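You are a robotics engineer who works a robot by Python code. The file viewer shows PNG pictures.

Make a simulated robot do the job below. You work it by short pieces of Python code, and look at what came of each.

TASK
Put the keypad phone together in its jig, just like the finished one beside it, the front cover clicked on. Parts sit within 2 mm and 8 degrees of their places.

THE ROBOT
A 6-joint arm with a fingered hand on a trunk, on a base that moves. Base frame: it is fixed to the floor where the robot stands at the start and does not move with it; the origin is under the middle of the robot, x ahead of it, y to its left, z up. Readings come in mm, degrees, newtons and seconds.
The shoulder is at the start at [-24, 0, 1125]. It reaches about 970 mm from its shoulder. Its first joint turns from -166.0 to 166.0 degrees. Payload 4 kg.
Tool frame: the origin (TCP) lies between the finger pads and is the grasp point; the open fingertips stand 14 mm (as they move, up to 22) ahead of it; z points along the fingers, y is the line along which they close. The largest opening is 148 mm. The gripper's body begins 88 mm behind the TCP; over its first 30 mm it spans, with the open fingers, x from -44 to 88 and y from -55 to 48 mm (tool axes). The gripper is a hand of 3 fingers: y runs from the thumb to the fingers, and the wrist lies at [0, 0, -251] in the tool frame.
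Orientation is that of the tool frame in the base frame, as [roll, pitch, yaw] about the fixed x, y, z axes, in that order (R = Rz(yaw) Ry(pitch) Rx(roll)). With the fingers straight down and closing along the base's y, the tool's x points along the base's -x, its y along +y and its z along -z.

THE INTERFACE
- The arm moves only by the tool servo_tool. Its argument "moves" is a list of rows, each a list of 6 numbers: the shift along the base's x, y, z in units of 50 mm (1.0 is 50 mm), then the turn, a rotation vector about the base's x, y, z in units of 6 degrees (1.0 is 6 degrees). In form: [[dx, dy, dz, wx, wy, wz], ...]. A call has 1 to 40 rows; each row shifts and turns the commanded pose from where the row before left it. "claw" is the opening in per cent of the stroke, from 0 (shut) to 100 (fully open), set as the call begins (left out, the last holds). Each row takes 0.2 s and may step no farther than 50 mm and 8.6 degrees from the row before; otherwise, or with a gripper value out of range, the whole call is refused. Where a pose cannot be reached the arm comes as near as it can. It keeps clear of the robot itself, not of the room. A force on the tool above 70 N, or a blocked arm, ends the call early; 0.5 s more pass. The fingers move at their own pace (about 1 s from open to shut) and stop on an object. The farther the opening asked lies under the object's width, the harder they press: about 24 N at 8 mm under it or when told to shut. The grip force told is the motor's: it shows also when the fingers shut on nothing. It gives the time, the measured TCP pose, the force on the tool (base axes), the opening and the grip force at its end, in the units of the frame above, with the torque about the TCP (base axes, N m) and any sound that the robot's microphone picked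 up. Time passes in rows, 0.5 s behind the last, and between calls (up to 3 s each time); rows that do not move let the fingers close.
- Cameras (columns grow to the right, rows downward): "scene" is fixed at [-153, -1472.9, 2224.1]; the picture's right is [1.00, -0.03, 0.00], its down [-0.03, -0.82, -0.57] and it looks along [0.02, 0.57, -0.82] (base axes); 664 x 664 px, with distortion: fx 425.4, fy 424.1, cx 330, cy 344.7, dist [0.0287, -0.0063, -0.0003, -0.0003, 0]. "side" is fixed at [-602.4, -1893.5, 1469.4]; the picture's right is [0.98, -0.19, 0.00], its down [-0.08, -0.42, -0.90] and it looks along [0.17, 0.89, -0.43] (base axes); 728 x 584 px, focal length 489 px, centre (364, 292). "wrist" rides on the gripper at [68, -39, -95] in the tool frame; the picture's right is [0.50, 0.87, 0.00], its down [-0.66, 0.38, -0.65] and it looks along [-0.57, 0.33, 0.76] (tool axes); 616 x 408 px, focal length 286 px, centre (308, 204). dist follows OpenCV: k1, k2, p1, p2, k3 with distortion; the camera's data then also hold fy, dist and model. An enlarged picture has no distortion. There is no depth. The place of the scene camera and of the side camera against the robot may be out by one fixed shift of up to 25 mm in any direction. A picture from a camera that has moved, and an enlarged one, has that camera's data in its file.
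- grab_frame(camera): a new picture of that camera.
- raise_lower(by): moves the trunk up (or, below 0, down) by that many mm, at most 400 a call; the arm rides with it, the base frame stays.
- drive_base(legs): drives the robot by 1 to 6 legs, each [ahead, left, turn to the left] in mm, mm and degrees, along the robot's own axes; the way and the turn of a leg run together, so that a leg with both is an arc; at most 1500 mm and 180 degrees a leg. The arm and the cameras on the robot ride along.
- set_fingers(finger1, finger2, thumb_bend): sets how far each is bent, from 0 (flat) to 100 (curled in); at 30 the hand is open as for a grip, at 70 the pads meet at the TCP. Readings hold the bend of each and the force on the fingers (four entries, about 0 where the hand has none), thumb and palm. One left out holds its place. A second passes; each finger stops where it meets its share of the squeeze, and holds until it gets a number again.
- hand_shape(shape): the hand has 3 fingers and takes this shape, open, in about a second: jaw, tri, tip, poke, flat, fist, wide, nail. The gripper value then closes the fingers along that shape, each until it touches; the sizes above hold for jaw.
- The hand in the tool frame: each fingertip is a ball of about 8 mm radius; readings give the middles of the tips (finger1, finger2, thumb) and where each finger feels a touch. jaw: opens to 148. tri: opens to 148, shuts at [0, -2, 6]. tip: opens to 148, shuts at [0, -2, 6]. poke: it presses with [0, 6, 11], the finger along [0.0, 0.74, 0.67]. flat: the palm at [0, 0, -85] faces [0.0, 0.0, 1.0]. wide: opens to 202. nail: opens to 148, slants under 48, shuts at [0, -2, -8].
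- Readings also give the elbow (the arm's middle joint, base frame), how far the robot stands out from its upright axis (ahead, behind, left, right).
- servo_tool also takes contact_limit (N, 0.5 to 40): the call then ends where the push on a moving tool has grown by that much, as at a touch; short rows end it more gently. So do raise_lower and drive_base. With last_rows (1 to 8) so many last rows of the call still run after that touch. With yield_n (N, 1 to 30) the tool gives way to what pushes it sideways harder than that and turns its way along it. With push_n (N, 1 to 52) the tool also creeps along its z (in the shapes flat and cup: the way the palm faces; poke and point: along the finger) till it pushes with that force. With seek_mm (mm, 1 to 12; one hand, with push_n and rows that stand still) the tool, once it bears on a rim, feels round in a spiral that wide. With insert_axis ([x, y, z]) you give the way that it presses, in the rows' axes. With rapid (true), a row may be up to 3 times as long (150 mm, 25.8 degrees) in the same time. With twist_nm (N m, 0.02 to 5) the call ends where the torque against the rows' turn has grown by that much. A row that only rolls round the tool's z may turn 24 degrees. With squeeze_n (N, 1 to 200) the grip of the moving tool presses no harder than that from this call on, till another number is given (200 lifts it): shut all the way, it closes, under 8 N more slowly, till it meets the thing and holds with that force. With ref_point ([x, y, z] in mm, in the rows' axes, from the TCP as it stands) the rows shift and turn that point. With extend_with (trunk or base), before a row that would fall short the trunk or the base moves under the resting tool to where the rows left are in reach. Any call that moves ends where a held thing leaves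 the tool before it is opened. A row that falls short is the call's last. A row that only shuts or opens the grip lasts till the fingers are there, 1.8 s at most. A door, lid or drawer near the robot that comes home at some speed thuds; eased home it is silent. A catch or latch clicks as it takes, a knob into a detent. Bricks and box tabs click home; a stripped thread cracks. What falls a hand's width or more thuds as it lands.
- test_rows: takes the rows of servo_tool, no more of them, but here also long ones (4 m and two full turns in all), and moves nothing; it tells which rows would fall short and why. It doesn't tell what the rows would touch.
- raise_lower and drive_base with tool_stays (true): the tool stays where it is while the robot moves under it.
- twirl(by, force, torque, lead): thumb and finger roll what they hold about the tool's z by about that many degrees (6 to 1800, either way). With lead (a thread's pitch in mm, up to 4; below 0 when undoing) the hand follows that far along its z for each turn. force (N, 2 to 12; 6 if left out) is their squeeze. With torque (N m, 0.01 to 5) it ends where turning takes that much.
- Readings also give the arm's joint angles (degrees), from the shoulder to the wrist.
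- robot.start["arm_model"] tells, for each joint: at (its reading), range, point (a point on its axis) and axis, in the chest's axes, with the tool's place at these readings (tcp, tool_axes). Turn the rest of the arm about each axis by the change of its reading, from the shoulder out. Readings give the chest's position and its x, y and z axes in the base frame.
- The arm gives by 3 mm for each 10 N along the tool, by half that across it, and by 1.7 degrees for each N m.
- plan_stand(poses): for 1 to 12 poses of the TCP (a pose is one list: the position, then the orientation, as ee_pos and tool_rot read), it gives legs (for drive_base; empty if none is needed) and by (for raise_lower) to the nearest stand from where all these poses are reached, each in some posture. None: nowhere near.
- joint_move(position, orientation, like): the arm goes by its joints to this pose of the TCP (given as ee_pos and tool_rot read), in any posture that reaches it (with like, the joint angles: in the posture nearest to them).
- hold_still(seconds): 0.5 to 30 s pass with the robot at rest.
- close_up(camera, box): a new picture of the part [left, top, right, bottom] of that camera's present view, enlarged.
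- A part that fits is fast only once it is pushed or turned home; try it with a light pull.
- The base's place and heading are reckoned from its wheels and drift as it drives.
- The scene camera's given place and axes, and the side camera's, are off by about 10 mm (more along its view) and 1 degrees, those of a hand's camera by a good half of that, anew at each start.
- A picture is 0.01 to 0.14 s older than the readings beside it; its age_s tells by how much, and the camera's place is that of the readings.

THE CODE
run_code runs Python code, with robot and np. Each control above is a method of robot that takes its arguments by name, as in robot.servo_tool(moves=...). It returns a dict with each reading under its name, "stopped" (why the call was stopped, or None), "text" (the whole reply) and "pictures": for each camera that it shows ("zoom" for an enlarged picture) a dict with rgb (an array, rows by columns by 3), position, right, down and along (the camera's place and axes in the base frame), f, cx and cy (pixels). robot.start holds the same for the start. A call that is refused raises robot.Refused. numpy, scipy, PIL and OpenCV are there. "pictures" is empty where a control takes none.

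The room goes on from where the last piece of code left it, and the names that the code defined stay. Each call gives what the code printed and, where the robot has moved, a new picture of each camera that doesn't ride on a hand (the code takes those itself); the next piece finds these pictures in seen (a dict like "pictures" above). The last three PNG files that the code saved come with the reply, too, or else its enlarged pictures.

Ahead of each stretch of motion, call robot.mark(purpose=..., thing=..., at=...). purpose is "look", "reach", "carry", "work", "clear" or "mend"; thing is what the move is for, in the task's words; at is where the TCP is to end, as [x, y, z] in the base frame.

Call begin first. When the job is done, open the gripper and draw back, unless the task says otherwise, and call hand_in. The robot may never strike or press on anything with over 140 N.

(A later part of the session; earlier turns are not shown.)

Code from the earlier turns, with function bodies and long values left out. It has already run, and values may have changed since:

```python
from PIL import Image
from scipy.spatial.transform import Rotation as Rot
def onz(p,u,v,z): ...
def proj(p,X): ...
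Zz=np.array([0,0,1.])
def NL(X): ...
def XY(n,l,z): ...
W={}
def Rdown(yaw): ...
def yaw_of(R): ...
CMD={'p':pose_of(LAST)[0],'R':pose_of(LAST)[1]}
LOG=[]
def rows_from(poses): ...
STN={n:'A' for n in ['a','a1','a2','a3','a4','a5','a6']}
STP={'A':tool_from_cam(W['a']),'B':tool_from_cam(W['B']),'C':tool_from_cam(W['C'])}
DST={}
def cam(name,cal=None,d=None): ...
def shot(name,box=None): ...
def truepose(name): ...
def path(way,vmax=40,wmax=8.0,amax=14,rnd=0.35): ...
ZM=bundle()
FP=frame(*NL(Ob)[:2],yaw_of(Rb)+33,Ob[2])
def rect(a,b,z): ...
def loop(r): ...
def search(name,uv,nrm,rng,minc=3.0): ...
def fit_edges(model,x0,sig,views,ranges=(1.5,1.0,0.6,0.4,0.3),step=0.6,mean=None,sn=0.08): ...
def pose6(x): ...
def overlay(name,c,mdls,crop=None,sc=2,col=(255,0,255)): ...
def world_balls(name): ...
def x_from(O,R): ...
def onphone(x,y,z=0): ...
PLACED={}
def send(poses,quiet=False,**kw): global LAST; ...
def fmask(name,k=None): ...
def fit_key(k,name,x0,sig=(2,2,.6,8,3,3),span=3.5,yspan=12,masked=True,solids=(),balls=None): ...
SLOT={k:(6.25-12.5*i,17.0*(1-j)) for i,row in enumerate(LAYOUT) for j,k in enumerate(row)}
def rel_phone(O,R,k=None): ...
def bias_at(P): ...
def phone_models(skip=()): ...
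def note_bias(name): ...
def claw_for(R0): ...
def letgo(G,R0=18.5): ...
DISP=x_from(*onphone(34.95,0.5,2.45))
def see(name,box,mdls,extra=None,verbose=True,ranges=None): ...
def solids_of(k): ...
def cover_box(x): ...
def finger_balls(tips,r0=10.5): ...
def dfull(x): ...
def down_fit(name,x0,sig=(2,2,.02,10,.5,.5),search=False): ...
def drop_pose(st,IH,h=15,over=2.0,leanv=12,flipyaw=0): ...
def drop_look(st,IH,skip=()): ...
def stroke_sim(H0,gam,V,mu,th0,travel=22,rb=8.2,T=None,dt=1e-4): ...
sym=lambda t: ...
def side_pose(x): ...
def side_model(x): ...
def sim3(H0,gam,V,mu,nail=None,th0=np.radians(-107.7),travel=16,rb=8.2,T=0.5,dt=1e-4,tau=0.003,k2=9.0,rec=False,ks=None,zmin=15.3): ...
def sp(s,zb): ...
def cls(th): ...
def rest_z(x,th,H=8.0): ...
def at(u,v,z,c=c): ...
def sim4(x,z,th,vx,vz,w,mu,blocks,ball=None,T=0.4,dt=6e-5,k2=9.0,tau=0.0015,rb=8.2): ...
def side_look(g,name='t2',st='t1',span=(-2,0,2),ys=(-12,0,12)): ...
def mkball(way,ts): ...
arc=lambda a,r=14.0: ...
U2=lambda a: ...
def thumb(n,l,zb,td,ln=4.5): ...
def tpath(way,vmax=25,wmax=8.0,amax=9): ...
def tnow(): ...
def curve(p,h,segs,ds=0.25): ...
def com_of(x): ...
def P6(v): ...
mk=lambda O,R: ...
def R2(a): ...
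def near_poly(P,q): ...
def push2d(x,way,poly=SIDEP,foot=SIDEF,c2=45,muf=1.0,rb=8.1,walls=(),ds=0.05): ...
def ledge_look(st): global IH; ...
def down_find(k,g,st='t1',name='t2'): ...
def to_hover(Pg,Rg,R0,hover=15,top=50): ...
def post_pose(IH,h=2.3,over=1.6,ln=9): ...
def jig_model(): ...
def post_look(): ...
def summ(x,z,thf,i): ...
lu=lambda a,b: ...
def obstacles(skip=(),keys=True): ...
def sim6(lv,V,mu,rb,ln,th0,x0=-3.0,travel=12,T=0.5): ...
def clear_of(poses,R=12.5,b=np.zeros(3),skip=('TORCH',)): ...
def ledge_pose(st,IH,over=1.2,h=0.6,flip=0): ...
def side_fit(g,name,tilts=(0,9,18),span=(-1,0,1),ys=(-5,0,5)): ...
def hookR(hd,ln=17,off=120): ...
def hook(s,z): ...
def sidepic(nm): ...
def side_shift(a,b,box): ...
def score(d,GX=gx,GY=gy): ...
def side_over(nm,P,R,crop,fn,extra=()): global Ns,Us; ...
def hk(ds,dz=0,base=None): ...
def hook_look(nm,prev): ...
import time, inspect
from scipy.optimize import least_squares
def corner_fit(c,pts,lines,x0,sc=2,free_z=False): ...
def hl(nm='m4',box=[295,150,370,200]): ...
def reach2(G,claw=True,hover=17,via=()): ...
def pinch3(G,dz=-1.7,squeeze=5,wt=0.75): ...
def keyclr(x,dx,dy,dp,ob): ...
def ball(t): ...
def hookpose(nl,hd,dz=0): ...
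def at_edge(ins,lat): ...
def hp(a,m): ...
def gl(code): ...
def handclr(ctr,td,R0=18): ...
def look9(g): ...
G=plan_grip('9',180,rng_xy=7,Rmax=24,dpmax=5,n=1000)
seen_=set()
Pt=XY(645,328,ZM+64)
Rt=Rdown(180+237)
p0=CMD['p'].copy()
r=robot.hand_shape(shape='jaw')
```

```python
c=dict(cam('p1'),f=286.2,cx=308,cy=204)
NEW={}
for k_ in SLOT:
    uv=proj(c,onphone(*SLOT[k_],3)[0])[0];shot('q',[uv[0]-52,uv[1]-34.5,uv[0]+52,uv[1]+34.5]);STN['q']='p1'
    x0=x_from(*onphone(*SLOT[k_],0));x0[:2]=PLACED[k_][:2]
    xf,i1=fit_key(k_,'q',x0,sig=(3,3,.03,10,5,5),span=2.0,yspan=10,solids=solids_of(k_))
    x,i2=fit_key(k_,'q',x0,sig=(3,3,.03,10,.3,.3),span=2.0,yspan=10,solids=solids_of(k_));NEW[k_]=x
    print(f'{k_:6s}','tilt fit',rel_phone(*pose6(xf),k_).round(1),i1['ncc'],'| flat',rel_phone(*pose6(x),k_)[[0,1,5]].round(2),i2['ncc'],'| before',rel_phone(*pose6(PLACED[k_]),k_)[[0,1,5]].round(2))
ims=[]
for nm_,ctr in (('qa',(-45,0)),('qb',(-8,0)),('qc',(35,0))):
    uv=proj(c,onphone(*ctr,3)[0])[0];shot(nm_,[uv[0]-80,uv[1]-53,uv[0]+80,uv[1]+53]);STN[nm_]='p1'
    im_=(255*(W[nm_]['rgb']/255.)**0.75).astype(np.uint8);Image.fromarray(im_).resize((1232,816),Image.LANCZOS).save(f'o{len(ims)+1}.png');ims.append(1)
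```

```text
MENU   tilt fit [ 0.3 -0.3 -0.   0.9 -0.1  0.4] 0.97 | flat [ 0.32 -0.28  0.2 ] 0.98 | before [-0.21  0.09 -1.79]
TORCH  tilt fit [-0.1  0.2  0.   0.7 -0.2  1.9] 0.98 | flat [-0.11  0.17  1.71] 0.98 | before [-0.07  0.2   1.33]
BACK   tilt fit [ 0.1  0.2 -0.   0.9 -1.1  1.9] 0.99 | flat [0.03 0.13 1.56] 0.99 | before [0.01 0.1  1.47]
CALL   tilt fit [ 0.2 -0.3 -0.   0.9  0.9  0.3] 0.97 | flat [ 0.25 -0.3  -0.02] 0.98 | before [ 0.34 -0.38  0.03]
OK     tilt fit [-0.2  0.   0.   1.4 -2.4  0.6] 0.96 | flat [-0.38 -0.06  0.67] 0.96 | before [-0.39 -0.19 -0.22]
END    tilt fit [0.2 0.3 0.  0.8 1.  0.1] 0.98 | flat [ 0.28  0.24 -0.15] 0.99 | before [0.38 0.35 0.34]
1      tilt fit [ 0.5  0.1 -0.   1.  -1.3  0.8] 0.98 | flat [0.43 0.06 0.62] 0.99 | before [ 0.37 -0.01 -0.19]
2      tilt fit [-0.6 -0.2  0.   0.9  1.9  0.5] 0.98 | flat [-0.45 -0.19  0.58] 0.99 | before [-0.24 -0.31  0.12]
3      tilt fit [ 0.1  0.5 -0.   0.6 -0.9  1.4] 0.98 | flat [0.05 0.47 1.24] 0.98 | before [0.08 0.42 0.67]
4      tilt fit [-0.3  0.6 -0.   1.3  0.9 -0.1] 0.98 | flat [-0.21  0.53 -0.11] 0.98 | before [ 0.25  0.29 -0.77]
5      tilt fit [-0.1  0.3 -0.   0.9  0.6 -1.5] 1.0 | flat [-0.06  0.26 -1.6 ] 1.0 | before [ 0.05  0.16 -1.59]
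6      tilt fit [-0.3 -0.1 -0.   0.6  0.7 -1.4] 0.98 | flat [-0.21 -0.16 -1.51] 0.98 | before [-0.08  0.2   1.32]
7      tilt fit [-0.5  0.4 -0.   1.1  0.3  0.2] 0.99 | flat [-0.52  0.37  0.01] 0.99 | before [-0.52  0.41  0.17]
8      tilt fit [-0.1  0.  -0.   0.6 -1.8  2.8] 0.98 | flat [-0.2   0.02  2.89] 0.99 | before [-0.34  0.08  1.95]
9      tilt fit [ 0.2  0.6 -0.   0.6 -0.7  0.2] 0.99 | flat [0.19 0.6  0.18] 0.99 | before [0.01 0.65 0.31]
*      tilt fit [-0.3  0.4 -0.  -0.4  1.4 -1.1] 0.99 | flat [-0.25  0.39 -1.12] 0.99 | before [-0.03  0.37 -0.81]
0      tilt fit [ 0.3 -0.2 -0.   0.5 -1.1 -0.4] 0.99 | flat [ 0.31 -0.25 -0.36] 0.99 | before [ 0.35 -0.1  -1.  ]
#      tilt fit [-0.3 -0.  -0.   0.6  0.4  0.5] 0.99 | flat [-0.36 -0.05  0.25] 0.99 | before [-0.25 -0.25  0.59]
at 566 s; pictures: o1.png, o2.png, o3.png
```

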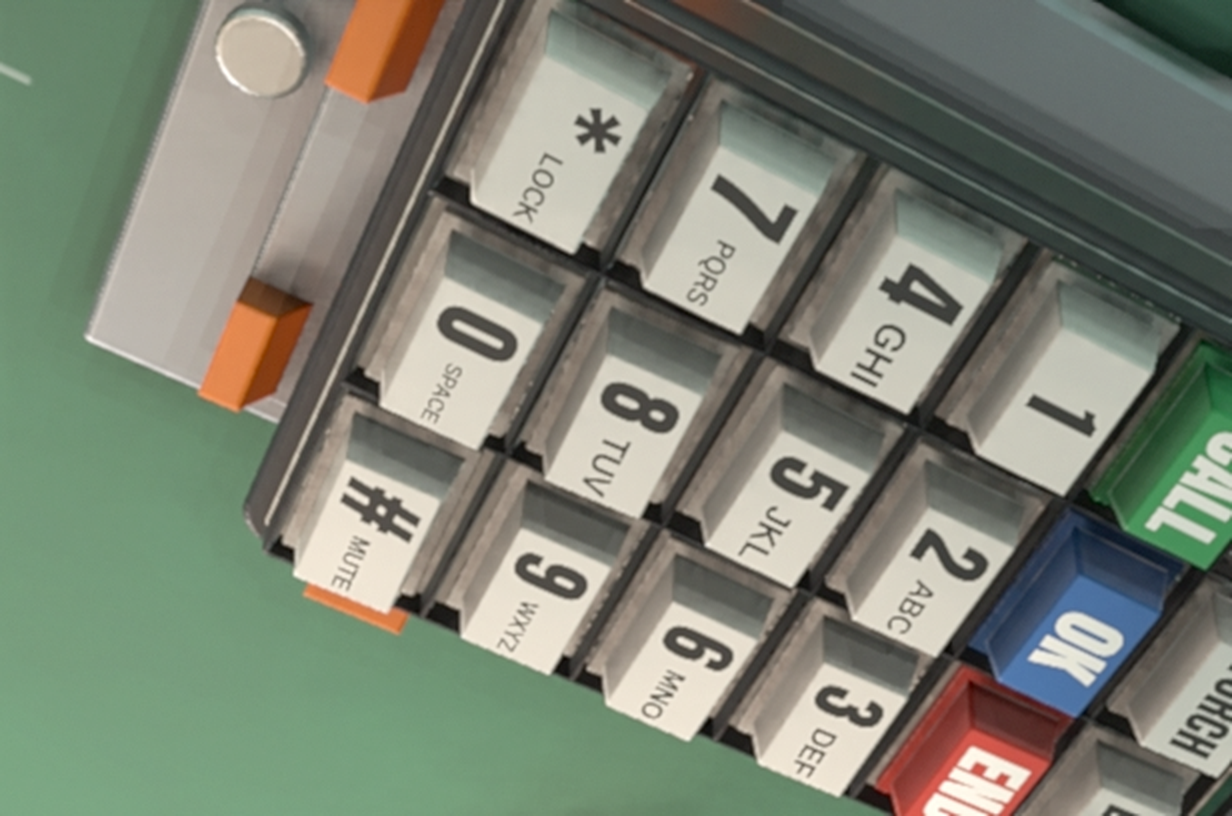

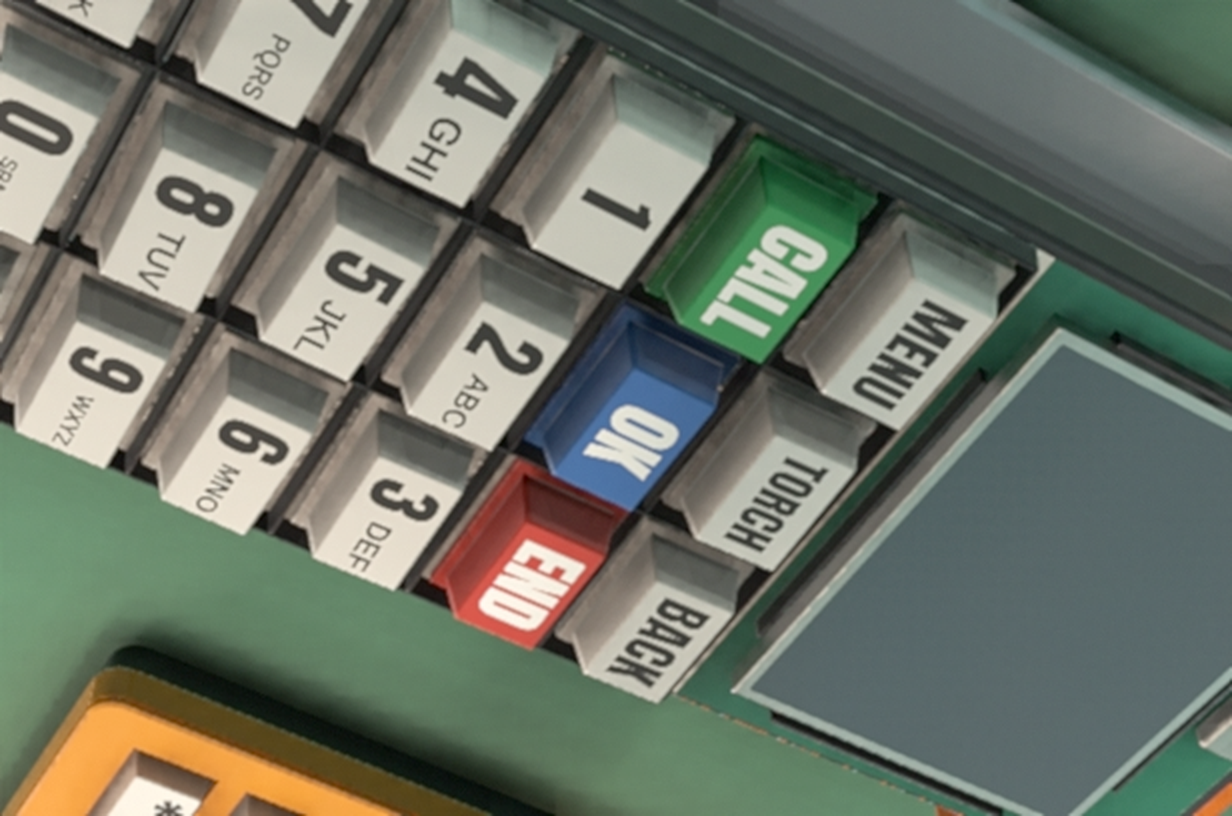

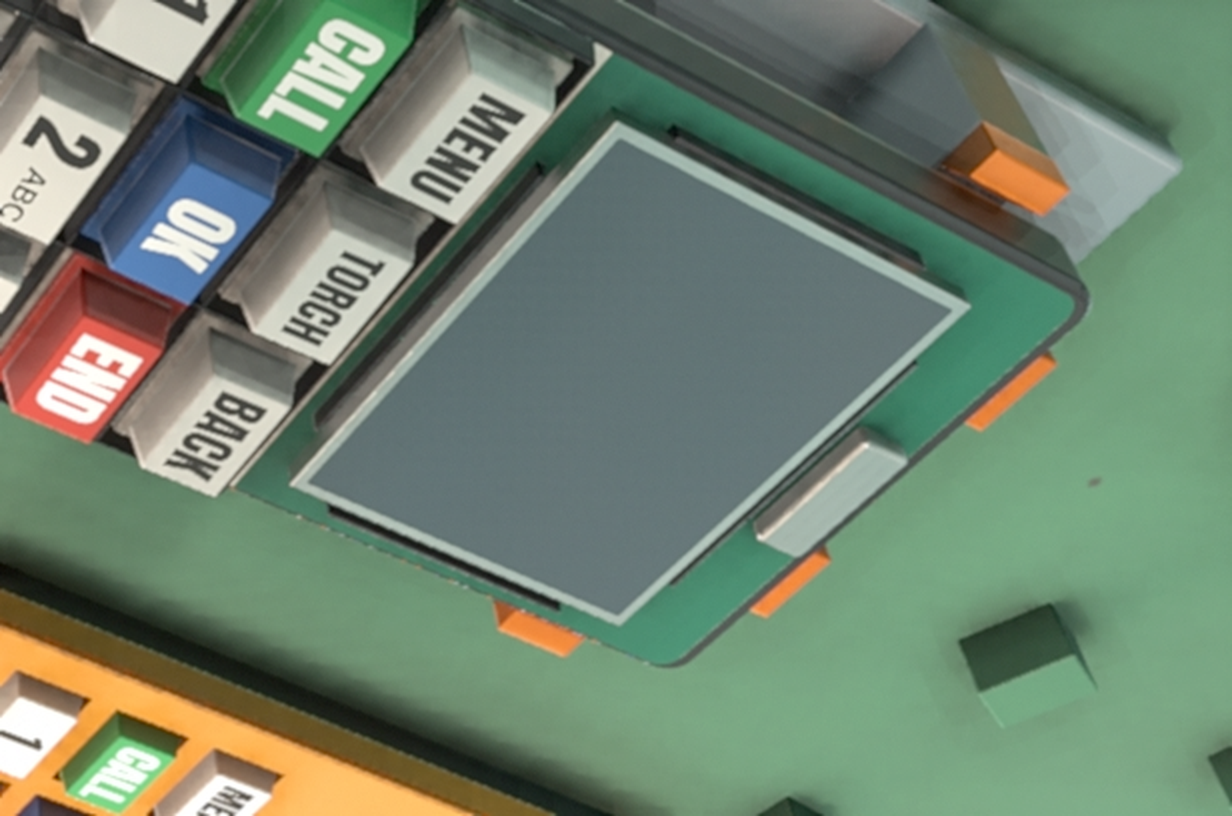

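```python
PLACED.update(NEW)
def dmodel(x):
    O,R=pose6(x);return O,R,np.array(loop(rect(17,21,0))+loop(rect(18,22,0))),[]
x,info=fit_edges(dmodel,DISP,[2,2,1,3,3,3],[('qc',cam('qc'),[])],ranges=(1.2,.8,.5,.3),step=.7);print(DISP,x,info['inl'],info['n']);print('display vs phone',(FP[1].T@(pose6(x)[0]-FP[0])).round(2))
ph=lambda X:(FP[1].T@(X-FP[0])).round(1)
c=cam('p1')
for nm_,uv in (('endpost +y top',(388,168)),('',(402,174)),('',(376,238)),('',(362,232)),('endpost -y',(325,330)),('',(337,335)),('',(314,390)),('',(300,384)),('side post',(515,123)),('',(573,150)),('screw',(327,215))):
    print(nm_,[ph(onz(c,uv[0]/2.2,uv[1]/2.2,ZM+z_)).tolist() for z_ in (23.3,)])
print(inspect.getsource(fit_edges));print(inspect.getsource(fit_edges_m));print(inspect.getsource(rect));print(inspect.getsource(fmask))
```

```text
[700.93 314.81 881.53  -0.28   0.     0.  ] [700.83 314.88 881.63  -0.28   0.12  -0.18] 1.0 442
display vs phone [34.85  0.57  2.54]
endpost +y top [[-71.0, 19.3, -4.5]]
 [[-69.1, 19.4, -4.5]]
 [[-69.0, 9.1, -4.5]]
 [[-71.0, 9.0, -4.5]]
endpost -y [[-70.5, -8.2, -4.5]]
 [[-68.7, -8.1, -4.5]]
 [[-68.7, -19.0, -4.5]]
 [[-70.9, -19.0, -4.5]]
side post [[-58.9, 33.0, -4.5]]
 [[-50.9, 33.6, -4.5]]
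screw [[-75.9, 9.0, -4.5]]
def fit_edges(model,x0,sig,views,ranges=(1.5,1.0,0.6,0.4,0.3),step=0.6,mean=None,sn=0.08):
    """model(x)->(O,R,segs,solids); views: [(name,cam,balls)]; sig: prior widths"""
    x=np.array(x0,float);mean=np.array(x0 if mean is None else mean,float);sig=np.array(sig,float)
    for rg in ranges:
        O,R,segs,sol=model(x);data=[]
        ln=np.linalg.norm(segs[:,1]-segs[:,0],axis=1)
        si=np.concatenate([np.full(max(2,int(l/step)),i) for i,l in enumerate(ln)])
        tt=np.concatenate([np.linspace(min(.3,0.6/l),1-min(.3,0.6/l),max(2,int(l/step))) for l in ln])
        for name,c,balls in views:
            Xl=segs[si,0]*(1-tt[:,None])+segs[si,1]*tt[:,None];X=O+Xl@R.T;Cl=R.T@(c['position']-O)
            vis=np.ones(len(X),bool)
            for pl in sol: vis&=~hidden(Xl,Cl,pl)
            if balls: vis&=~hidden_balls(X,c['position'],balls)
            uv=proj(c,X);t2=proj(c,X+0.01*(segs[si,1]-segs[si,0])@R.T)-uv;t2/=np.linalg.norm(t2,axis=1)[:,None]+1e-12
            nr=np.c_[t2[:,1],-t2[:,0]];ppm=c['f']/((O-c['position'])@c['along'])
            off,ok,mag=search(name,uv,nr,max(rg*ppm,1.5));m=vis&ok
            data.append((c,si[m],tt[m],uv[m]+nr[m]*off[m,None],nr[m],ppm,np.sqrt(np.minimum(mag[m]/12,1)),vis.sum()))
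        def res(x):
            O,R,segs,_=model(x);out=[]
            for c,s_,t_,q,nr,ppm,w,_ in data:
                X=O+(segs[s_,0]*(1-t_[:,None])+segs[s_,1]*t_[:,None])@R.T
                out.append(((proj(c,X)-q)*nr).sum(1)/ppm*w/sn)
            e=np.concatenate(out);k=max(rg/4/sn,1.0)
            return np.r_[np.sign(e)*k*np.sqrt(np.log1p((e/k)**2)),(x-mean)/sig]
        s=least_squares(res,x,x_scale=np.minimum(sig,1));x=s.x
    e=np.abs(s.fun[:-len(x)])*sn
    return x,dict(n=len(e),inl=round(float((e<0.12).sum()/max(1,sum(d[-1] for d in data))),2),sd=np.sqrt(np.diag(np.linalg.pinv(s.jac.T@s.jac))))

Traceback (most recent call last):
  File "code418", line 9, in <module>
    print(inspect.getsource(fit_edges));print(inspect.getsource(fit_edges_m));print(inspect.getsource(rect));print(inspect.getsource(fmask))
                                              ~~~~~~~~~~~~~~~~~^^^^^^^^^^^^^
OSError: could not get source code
at 566 s; pictures: none, as the robot has not moved
```

```python
CV=np.array([651.8,495.6,2.6]);Rc=Rdown(CV[2]+180+237);Pg=XY(*(CV[:2]-U2(CV[2])*32.4),ZM+14.3)
Ph=Pg+Zz*24-bias_at(Pg);print(bias_at(Pg),robot.test_rows(moves=rows_from([(Ph,Rc),(Ph-Zz*24,Rc)]))['text'][:100])
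p0=CMD['p'].copy();robot.mark(purpose='reach',thing='front cover',at=Pg.tolist())
send(path([(np.r_[(0.25*p0+0.75*Ph)[:2],p0[2]-2],Rc),(Ph,Rc)],vmax=36,amax=13),claw=claw_for(51))
shot('c0');Image.fromarray(W['c0']['rgb']).resize((1232,816),Image.LANCZOS).save('o1.png')
```

```text
[-0.85 -0.71 -0.95] every row is in reach
fingertips at the last pose, as now bent (base frame): [[859.0, 115.0, 858.0],
t 568.0 stop None NL [618.   494.46  38.17] F [0.2, 0.4, 0.1] gap 85.8 gf 0.2 ff [0.0, 0.0, 0.1] tips [[43.5, 24.7, 6.2], [-42.7, 25.4, 5.7], [-0.1, -50.9, 6.2]] touch None
at 568 s; pictures: scene, side, o1.png
```

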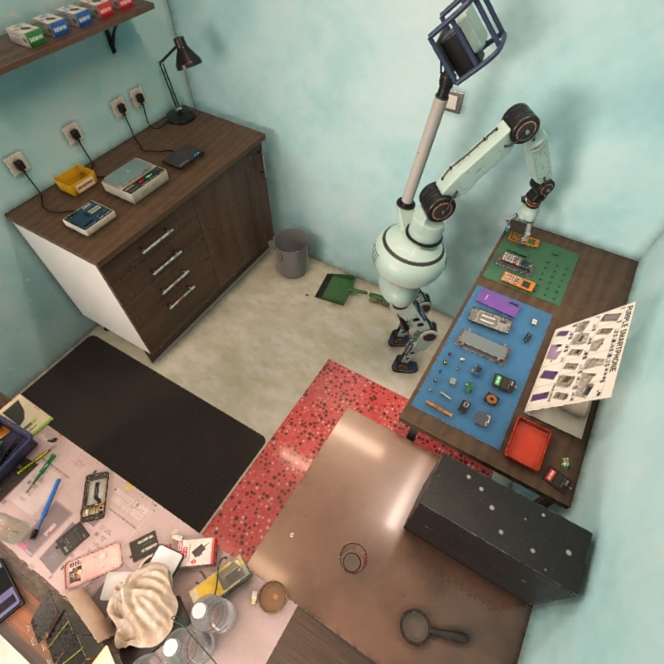

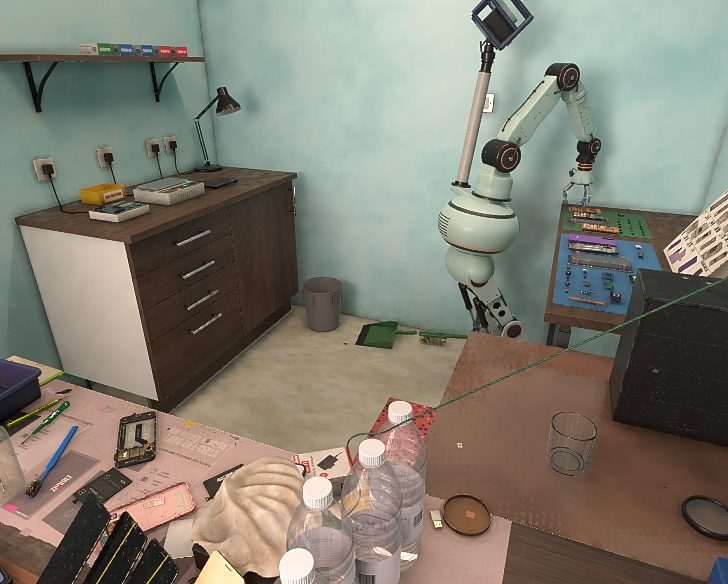

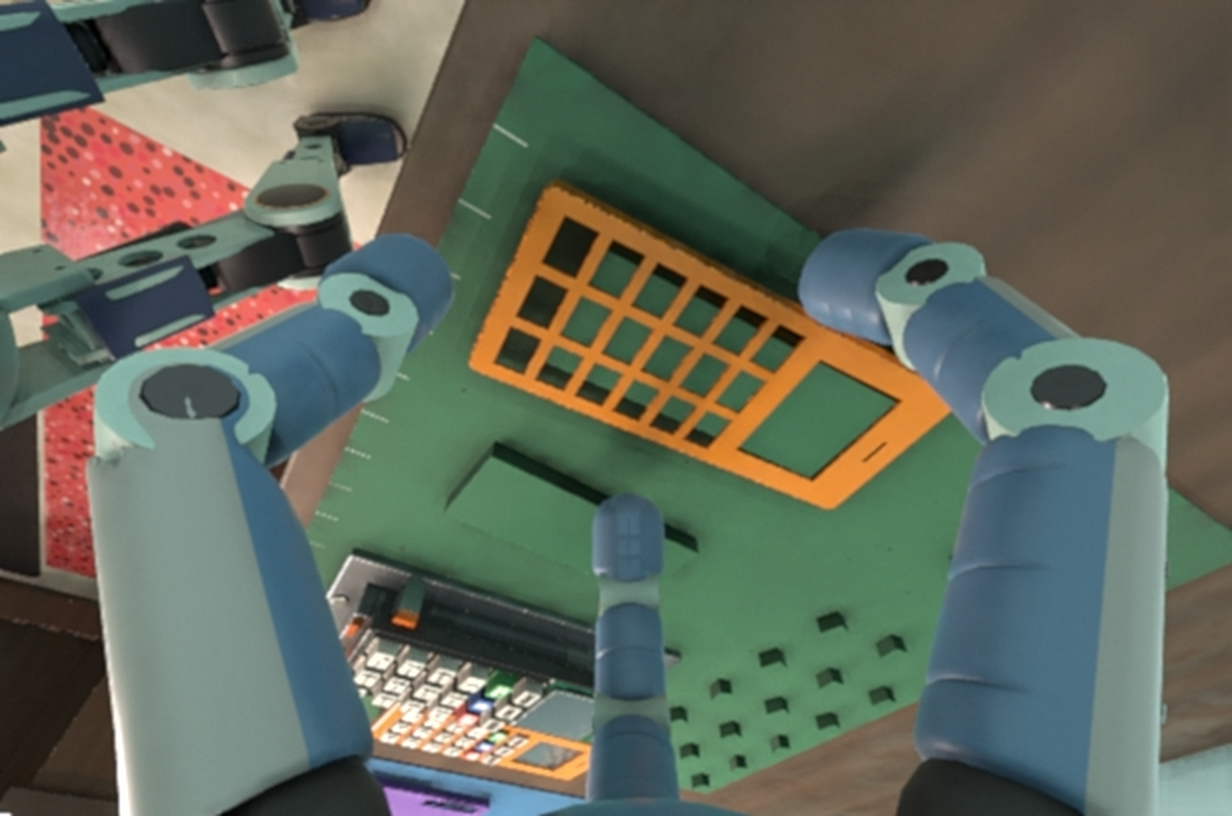

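```python
shot('c1',[225,75,485,262]);DST['c1']=np.r_[CMD['p']+bias_at(CMD['p'])-STP['c1'][0],0,0,0]*0.5+0.5*np.array([-0.5,1.1,-0.3,0,0,0])
shot('c2',[228,85,338,158]);STN['c2']='c1'
shot('c3',[340,150,470,236]);STN['c3']='c1'
for i_,nm_ in enumerate(('c1','c2','c3')): Image.fromarray(W[nm_]['rgb']).resize((W[nm_]['rgb'].shape[1]*2,W[nm_]['rgb'].shape[0]*2),Image.LANCZOS).save(f'o{i_+1}.png')
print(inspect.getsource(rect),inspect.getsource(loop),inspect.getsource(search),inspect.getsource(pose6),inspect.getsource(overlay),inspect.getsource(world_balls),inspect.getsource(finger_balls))
```

```text
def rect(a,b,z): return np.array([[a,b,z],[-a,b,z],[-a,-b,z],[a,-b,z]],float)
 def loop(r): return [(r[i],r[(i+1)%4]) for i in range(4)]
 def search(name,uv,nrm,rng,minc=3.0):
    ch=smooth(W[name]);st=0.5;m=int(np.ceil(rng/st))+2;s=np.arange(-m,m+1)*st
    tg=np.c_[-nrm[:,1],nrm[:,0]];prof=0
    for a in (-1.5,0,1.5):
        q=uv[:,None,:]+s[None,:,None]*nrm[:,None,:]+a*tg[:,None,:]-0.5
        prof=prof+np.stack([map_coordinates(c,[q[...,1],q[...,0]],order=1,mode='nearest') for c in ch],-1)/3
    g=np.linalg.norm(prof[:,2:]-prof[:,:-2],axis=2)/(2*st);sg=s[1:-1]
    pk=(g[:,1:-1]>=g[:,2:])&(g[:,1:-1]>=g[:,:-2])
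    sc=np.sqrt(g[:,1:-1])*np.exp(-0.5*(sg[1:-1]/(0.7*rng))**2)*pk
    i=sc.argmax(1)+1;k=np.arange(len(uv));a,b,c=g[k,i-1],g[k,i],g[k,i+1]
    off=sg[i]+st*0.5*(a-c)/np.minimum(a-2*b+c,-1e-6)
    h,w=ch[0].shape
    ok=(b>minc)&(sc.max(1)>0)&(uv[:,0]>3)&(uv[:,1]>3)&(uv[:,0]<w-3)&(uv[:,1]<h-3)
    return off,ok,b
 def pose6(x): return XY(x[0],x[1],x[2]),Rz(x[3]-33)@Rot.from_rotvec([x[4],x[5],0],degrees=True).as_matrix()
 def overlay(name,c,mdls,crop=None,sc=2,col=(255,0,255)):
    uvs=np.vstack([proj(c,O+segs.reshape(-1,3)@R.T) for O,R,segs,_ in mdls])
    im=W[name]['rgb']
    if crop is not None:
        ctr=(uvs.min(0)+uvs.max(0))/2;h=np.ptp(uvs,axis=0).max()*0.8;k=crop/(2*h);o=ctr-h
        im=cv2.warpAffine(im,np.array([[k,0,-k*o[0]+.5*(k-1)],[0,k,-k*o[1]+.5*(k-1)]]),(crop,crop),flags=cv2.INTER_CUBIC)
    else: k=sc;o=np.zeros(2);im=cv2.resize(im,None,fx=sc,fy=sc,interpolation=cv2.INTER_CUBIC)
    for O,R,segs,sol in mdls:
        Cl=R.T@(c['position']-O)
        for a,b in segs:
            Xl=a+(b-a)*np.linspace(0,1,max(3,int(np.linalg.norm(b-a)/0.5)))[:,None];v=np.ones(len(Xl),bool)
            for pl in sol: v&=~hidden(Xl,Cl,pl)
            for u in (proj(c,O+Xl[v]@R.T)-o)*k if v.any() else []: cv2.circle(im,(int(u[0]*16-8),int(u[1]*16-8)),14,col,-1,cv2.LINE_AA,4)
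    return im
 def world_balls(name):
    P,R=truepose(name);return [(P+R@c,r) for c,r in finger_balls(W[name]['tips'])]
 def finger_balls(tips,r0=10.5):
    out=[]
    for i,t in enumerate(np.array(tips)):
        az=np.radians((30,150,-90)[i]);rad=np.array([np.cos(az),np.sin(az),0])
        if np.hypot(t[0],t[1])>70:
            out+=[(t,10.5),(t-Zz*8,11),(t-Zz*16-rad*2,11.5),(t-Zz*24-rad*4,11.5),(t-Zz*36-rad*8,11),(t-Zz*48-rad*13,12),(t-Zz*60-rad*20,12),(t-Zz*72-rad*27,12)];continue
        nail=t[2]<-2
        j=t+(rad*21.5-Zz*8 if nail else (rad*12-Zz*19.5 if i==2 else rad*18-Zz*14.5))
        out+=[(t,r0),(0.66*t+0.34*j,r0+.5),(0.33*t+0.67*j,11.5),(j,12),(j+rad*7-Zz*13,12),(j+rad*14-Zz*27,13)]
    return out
at 568 s; pictures: o1.png, o2.png, o3.png
```

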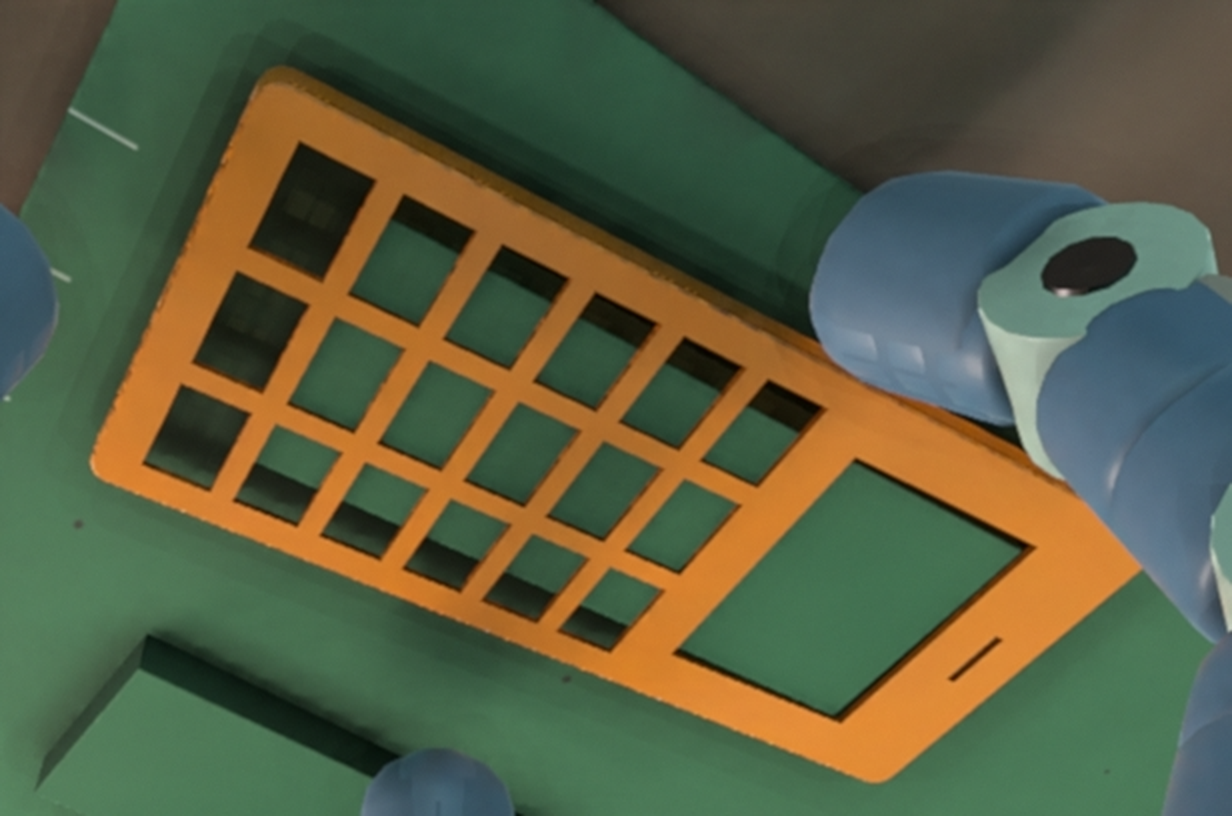

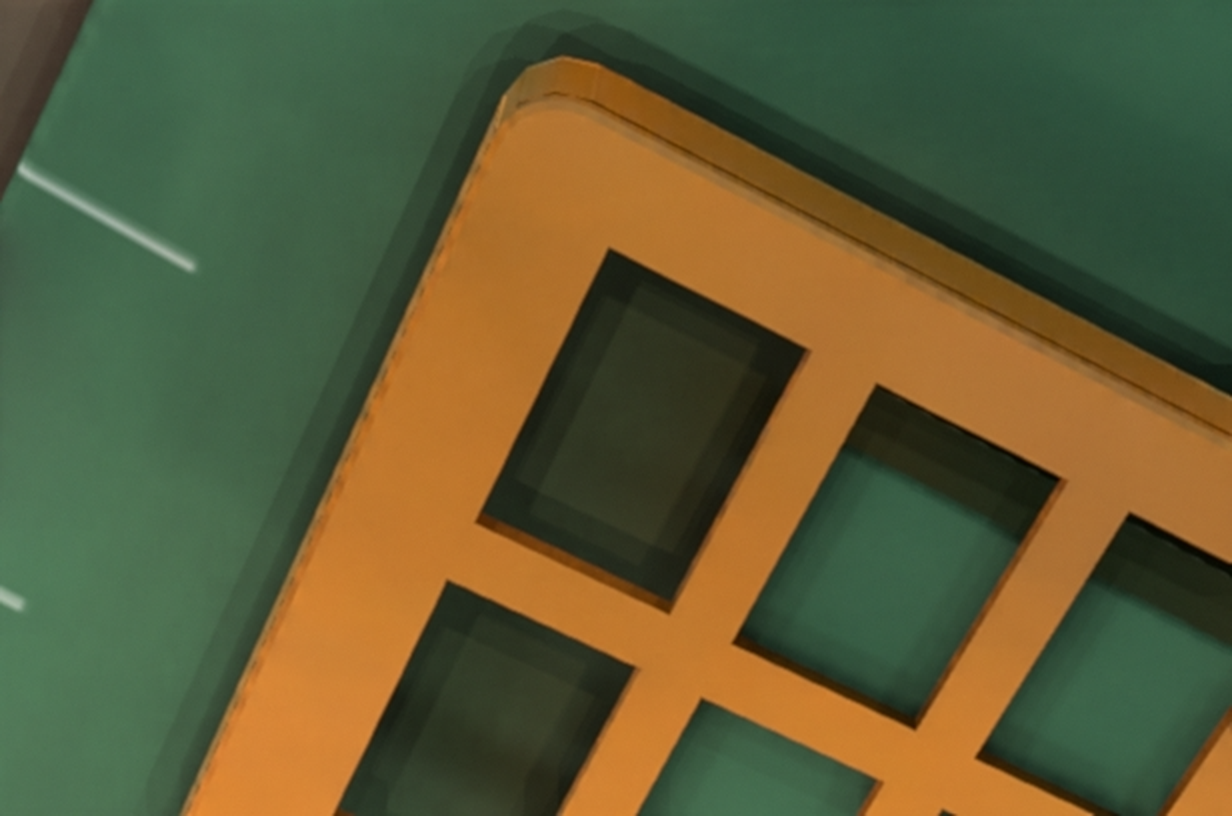

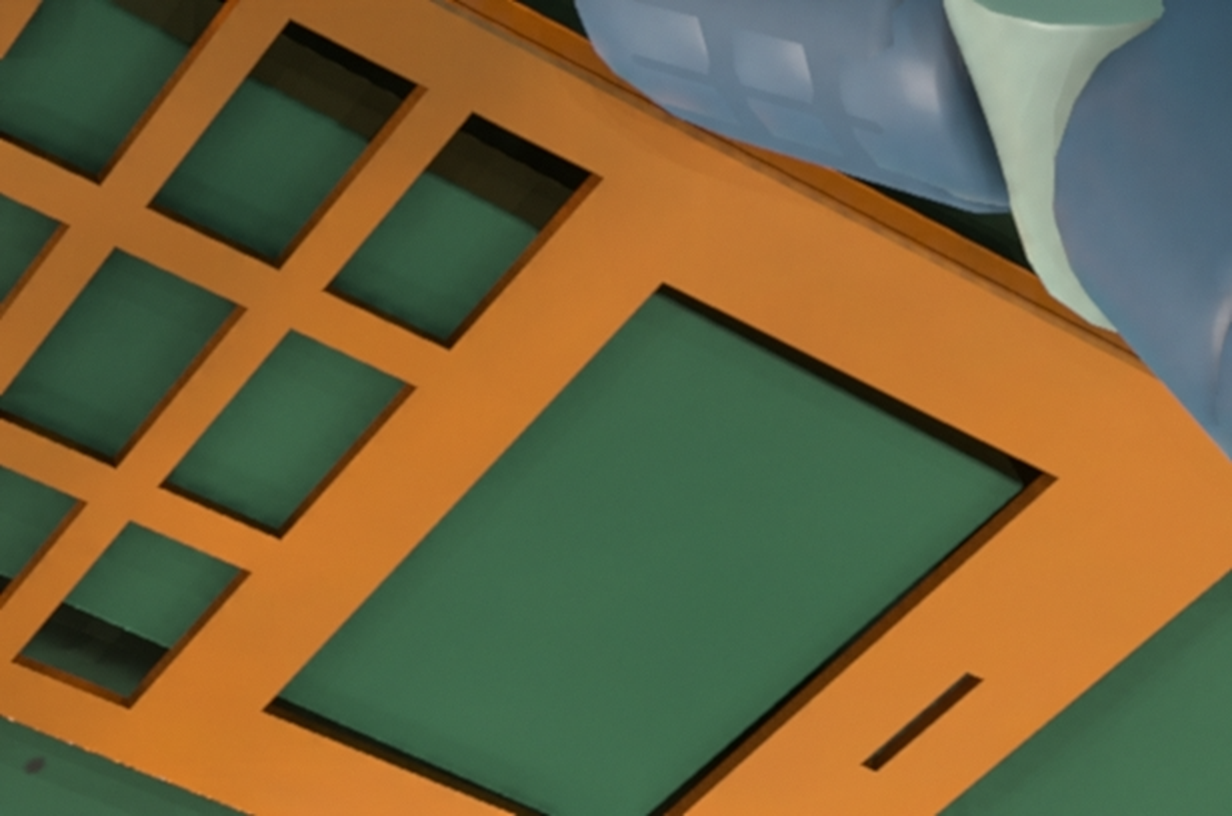

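```python
obs=[('c2','*',[(-1,1,(610,248)),(1,1,(810,350)),(1,-1,(670,612)),(-1,-1,(476,522))]),('c3','BACK',[(-1,1,(130,520)),(1,1,(250,572)),(1,-1,(130,708)),(-1,-1,(12,660))]),('c3','MENU',[(-1,1,(472,111)),(1,1,(603,177)),(1,-1,(450,350)),(-1,-1,(325,291))]),('c1','#',[(-1,1,(184,384)),(1,1,(251,414)),(1,-1,(212,491)),(-1,-1,(142,463))])]
def res_(v):
    O,R=pose6(np.r_[v[:4],0,0]);out=[]
    for nm_,k_,cs in obs:
        for sx,sy,uv in cs: out+=list(proj(cam(nm_),O+R@[SLOT[k_][0]+sx*v[4],SLOT[k_][1]+sy*v[5],0])[0]*2-uv)
    return out
s_=least_squares(res_,[651.8,495.6,ZM+9.5,2.6,4.7,7]);v=s_.x;print(v-[0,0,ZM,0,0,0],np.round(s_.fun))
O,R=pose6(np.r_[v[:4],0,0]);loc=lambda nm_,uv,dz=0:(R.T@(onz(cam(nm_),uv[0]/2,uv[1]/2,O[2]+dz)-O)).round(2)
print('window',loc('c3',(663,282)),loc('c3',(1058,477)),loc('c3',(262,712)),loc('c1',(840,722)))
print('slot',loc('c3',(968,672)),loc('c3',(985,680)),loc('c3',(862,765)),loc('c3',(877,772)))
print('outline -x',loc('c2',(300,580)),loc('c1',(100,440)),'+y',loc('c2',(1000,320)),loc('c3',(800,200)),'-y',loc('c3',(120,762)),loc('c1',(300,562)),'+x',loc('c3',(1100,680)),loc('c1',(950,725)))
for dz in (-4,-5,-6,-7): print('skirt bottom',dz,loc('c2',(1000,272),dz),loc('c2',(700,112),dz))
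for dz in (-.8,-1,-1.2): print('plate bottom',dz,loc('c2',(483,512),dz),loc('c3',(274,700),dz))
```

```text
[651.97 494.5    9.13   4.15   4.66   6.91] [-0.  0.  0.  0. -1.  0.  1. -1.  0.  0.  1. -0. -0.  0.  0.  1.  1.  1. -0.  1. -0. -1. -2. -1. -2. -1.  1. -1. -2.  1.  0.  2.]
window [18.86 19.89  0.  ] [50.6  19.95  0.  ] [ 18.94 -20.07   0.  ] [ 50.27 -19.7    0.  ]
slot [58.06  4.92  0.  ] [59.6   4.91  0.  ] [58.16 -4.97  0.  ] [59.56 -5.    0.  ]
outline -x [-66.73   3.8    0.  ] [-66.91 -22.79   0.  ] +y [-45.17  28.82   0.  ] [21.91 28.02  0.  ] -y [ 13.21 -28.52   0.  ] [-36.25 -29.29   0.  ] +x [66.36  8.5   0.  ] [ 65.66 -12.29   0.  ]
skirt bottom -4 [-45.29  29.26  -4.  ] [-59.6   29.33  -4.  ]
skirt bottom -5 [-45.07  28.92  -5.  ] [-59.48  28.99  -5.  ]
skirt bottom -6 [-44.85  28.57  -6.  ] [-59.37  28.65  -6.  ]
skirt bottom -7 [-44.63  28.23  -7.  ] [-59.25  28.31  -7.  ]
plate bottom -0.8 [-60.77  10.22  -0.8 ] [ 19.57 -19.35  -0.8 ]
plate bottom -1 [-60.75  10.12  -1.  ] [ 19.71 -19.49  -1.  ]
plate bottom -1.2 [-60.73  10.02  -1.2 ] [ 19.86 -19.64  -1.2 ]
at 568 s; pictures: none, as the robot has not moved
```

```python
def cov_segs(hx=4.66,hy=6.91,w0=18.9,w1=50.7,wy=20.0,La=66.5,Wd=28.5,outline=True):
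    sg_=[]
    for k_,(x_,y_) in SLOT.items(): sg_+=loop(rect(hx,hy,0)+[x_,y_,0])
    sg_+=loop(rect((w1-w0)/2,wy,0)+[(w0+w1)/2,0,0])
    if outline: sg_+=[((La,-Wd+5,0),(La,Wd-5,0)),((-La+5,-Wd,0),(La-5,-Wd,0))]
    return np.array(sg_,float)
def cov_full(v):
    O,R=pose6(v[:6]);return O,R,cov_segs(*v[6:]),[]
v0=np.r_[v[:4],0,0,4.66,6.91,18.9,50.7,20,66.3,28.5]
bl=world_balls('c1')
vf,info=fit_edges(cov_full,v0,[1,1,1,1,1,1,.2,.2,.4,.4,.4,.6,.6],[(n_,cam(n_),bl) for n_ in('c1','c2','c3')],ranges=(.4,.3,.25,.2),step=.8)
print((vf-np.r_[0,0,ZM,np.zeros(10)]).round(2),info['inl'],info['n'],info['sd'].round(3))
CSEG=cov_segs(*vf[6:])
def cov_model(x):
    O,R=pose6(x);return O,R,CSEG,[]
XC=vf[:6].copy();Image.fromarray(overlay('c1',cam('c1'),[cov_model(XC)],sc=2)).save('o1.png')
P,R=truepose('c1');print('true-cmd',P-CMD['p'])
```

```text
[651.9  494.54   9.3    4.18   0.1   -0.03   4.64   6.91  18.81  50.52  19.88  66.12  28.62] 0.51 2145 [0.01 0.01 0.02 0.01 0.02 0.02 0.   0.   0.01 0.02 0.01 0.03 0.01]
true-cmd [-1.27 -0.15 -1.13]
at 568 s; pictures: o1.png
```

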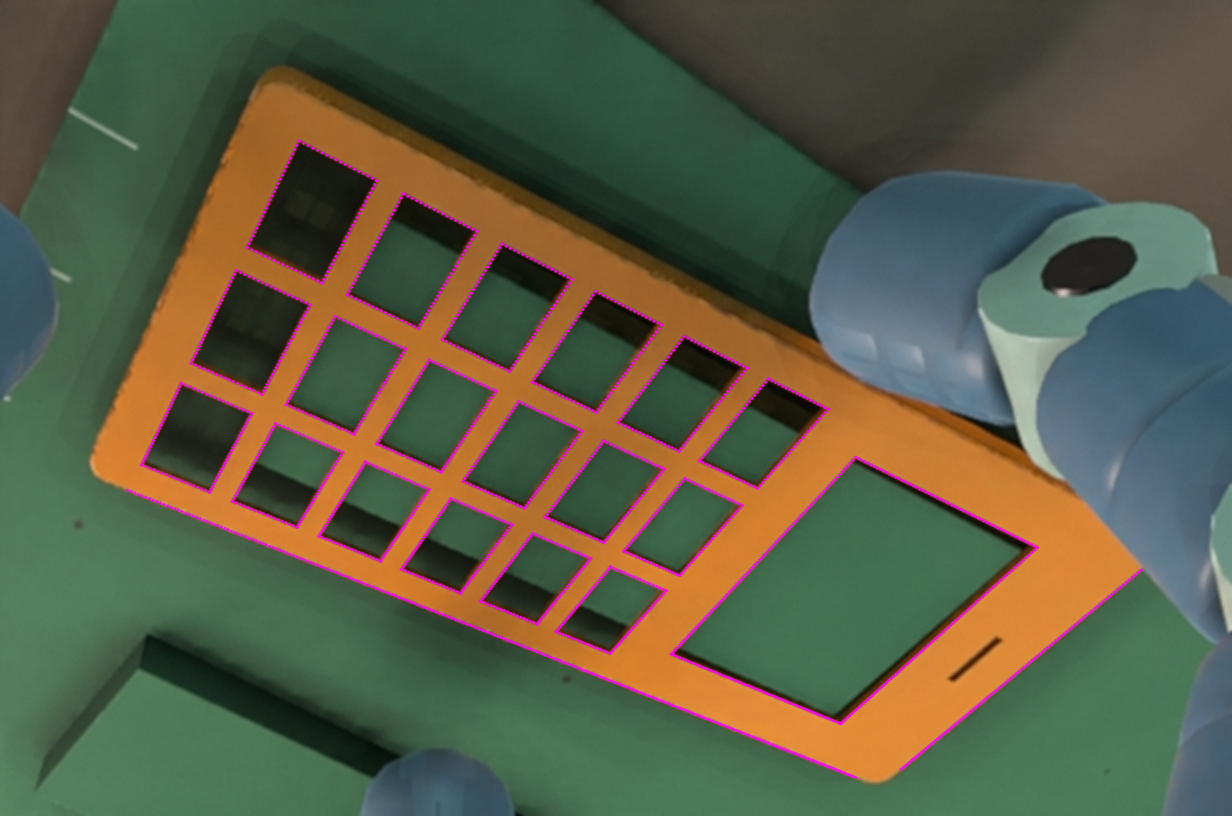

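```python
Rc=Rdown(XC[3]+180+237);Pg=XY(*(XC[:2]-U2(XC[3])*32.6),ZM+13.9);b_=truepose('c1')[0]-CMD['p'];Pc=Pg-b_
r=send([(Pc+Zz*h_,Rc) for h_ in (19,11,5,1.6,0.3,0)])
def cover_fit(name,x0,sig=(1.5,1.5,1.5,2,2,2),pics=None,ranges=(1.2,.8,.5,.3,.2)):
    bl=world_balls(name);pics=pics or [name]
    x,info=fit_edges(cov_model,x0,sig,[(n_,cam(n_),bl) for n_ in pics],ranges=ranges,step=.8)
    P,R=truepose(name);O,Ro=pose6(x);ih=(R.T@(O-P),R.T@Ro)
    rv=Rot.from_matrix(ih[1]@np.array([[0,1,0],[1,0,0],[0,0,-1.]]).T).as_rotvec(degrees=True)
    print('cover in hand',ih[0].round(2),'rot',rv.round(2),'inl',info['inl'],info['n']);return x,ih,info
CB=[190,70,490,269]
shot('c1',CB);DST['c1']=np.r_[CMD['p']+b_-STP['c1'][0],0,0,0];x,ih,info=cover_fit('c1',XC)
Image.fromarray(overlay('c1',cam('c1'),[cov_model(x)],sc=2)).save('o1.png')
```

```text
t 569.5 stop None NL [618.33 491.57  14.97] F [1.0, 0.5, 2.5] gap 86.3 gf 0.0 ff [0.7, 1.9, 0.0] tips [[43.8, 25.7, 6.0], [-43.6, 25.9, 6.2], [-0.1, -50.9, 6.2]] touch [[45.6, 26.4, 14.7], [-45.9, 25.5, 15.1], None]
cover in hand [-0.27 32.77  5.91] rot [ 0.09 -0.05 -0.11] inl 0.95 1331
at 569 s; pictures: scene, side, o1.png
```

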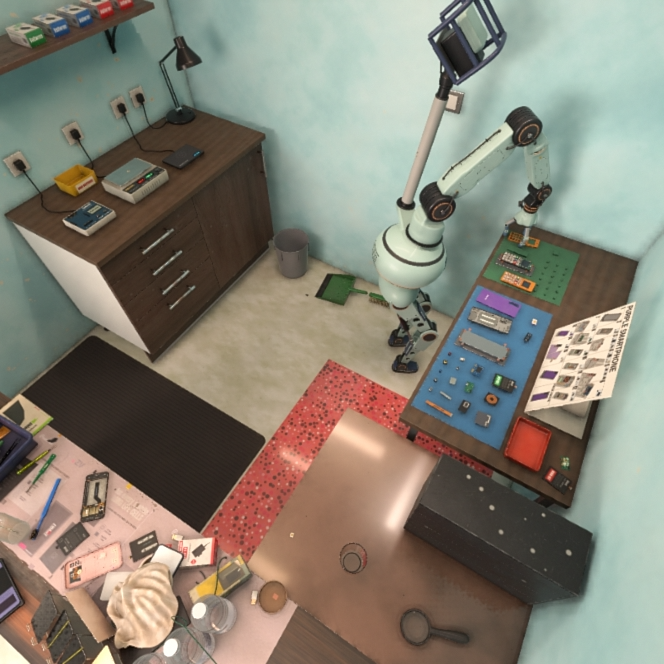

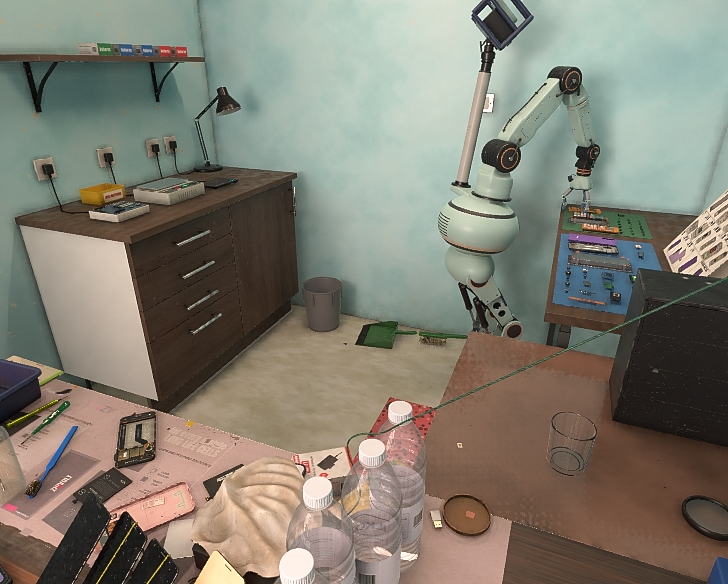

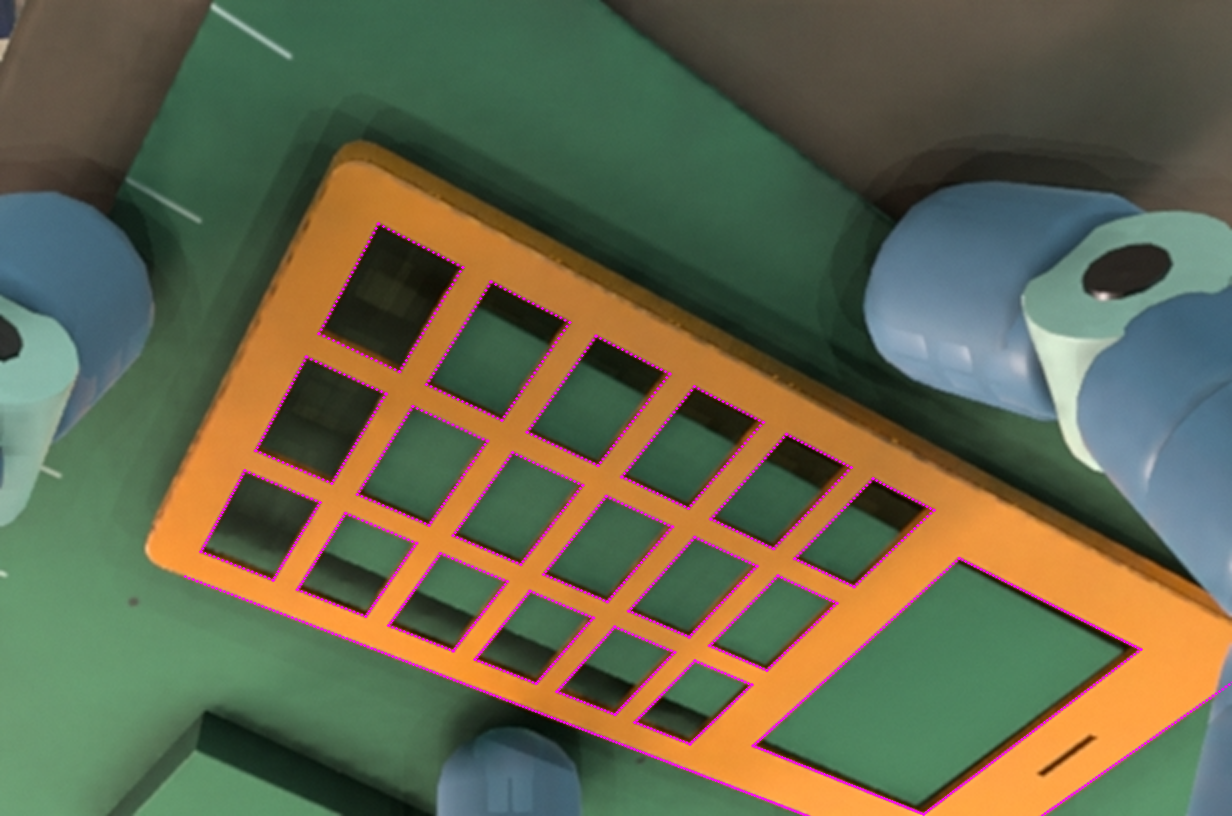

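```python
p0=CMD['p'].copy();r=send([(p0-Zz*0.6,Rc)]+[(p0-Zz*0.6,Rc)]*3,claw=0,squeeze_n=8)
shot('c1',CB);DST['c1']=np.r_[CMD['p']+b_-STP['c1'][0],0,0,0];P,R=truepose('c1');x,ih,info=cover_fit('c1',x_from(P+R@ih[0],R@ih[1]))
Image.fromarray(overlay('c1',cam('c1'),[cov_model(x)],sc=2)).save('o1.png')
```

```text
t 571.0 stop None NL [618.75 491.84  15.07] F [0.23, -0.24, 5.53] gap 60.7 gf 0.0 ff [5.1, 1.1, 0.5] tips [[35.7, 20.6, 7.0], [-36.7, 21.1, 4.6], [-0.4, -35.0, 6.1]] touch [[35.9, 20.7, 15.0], [-37.0, 18.8, 13.3], [-1.9, -30.5, 9.0]]
cover in hand [-0.89 33.68  7.01] rot [ 0.48 -0.94  0.07] inl 0.48 674
at 571 s; pictures: scene, side, o1.png
```

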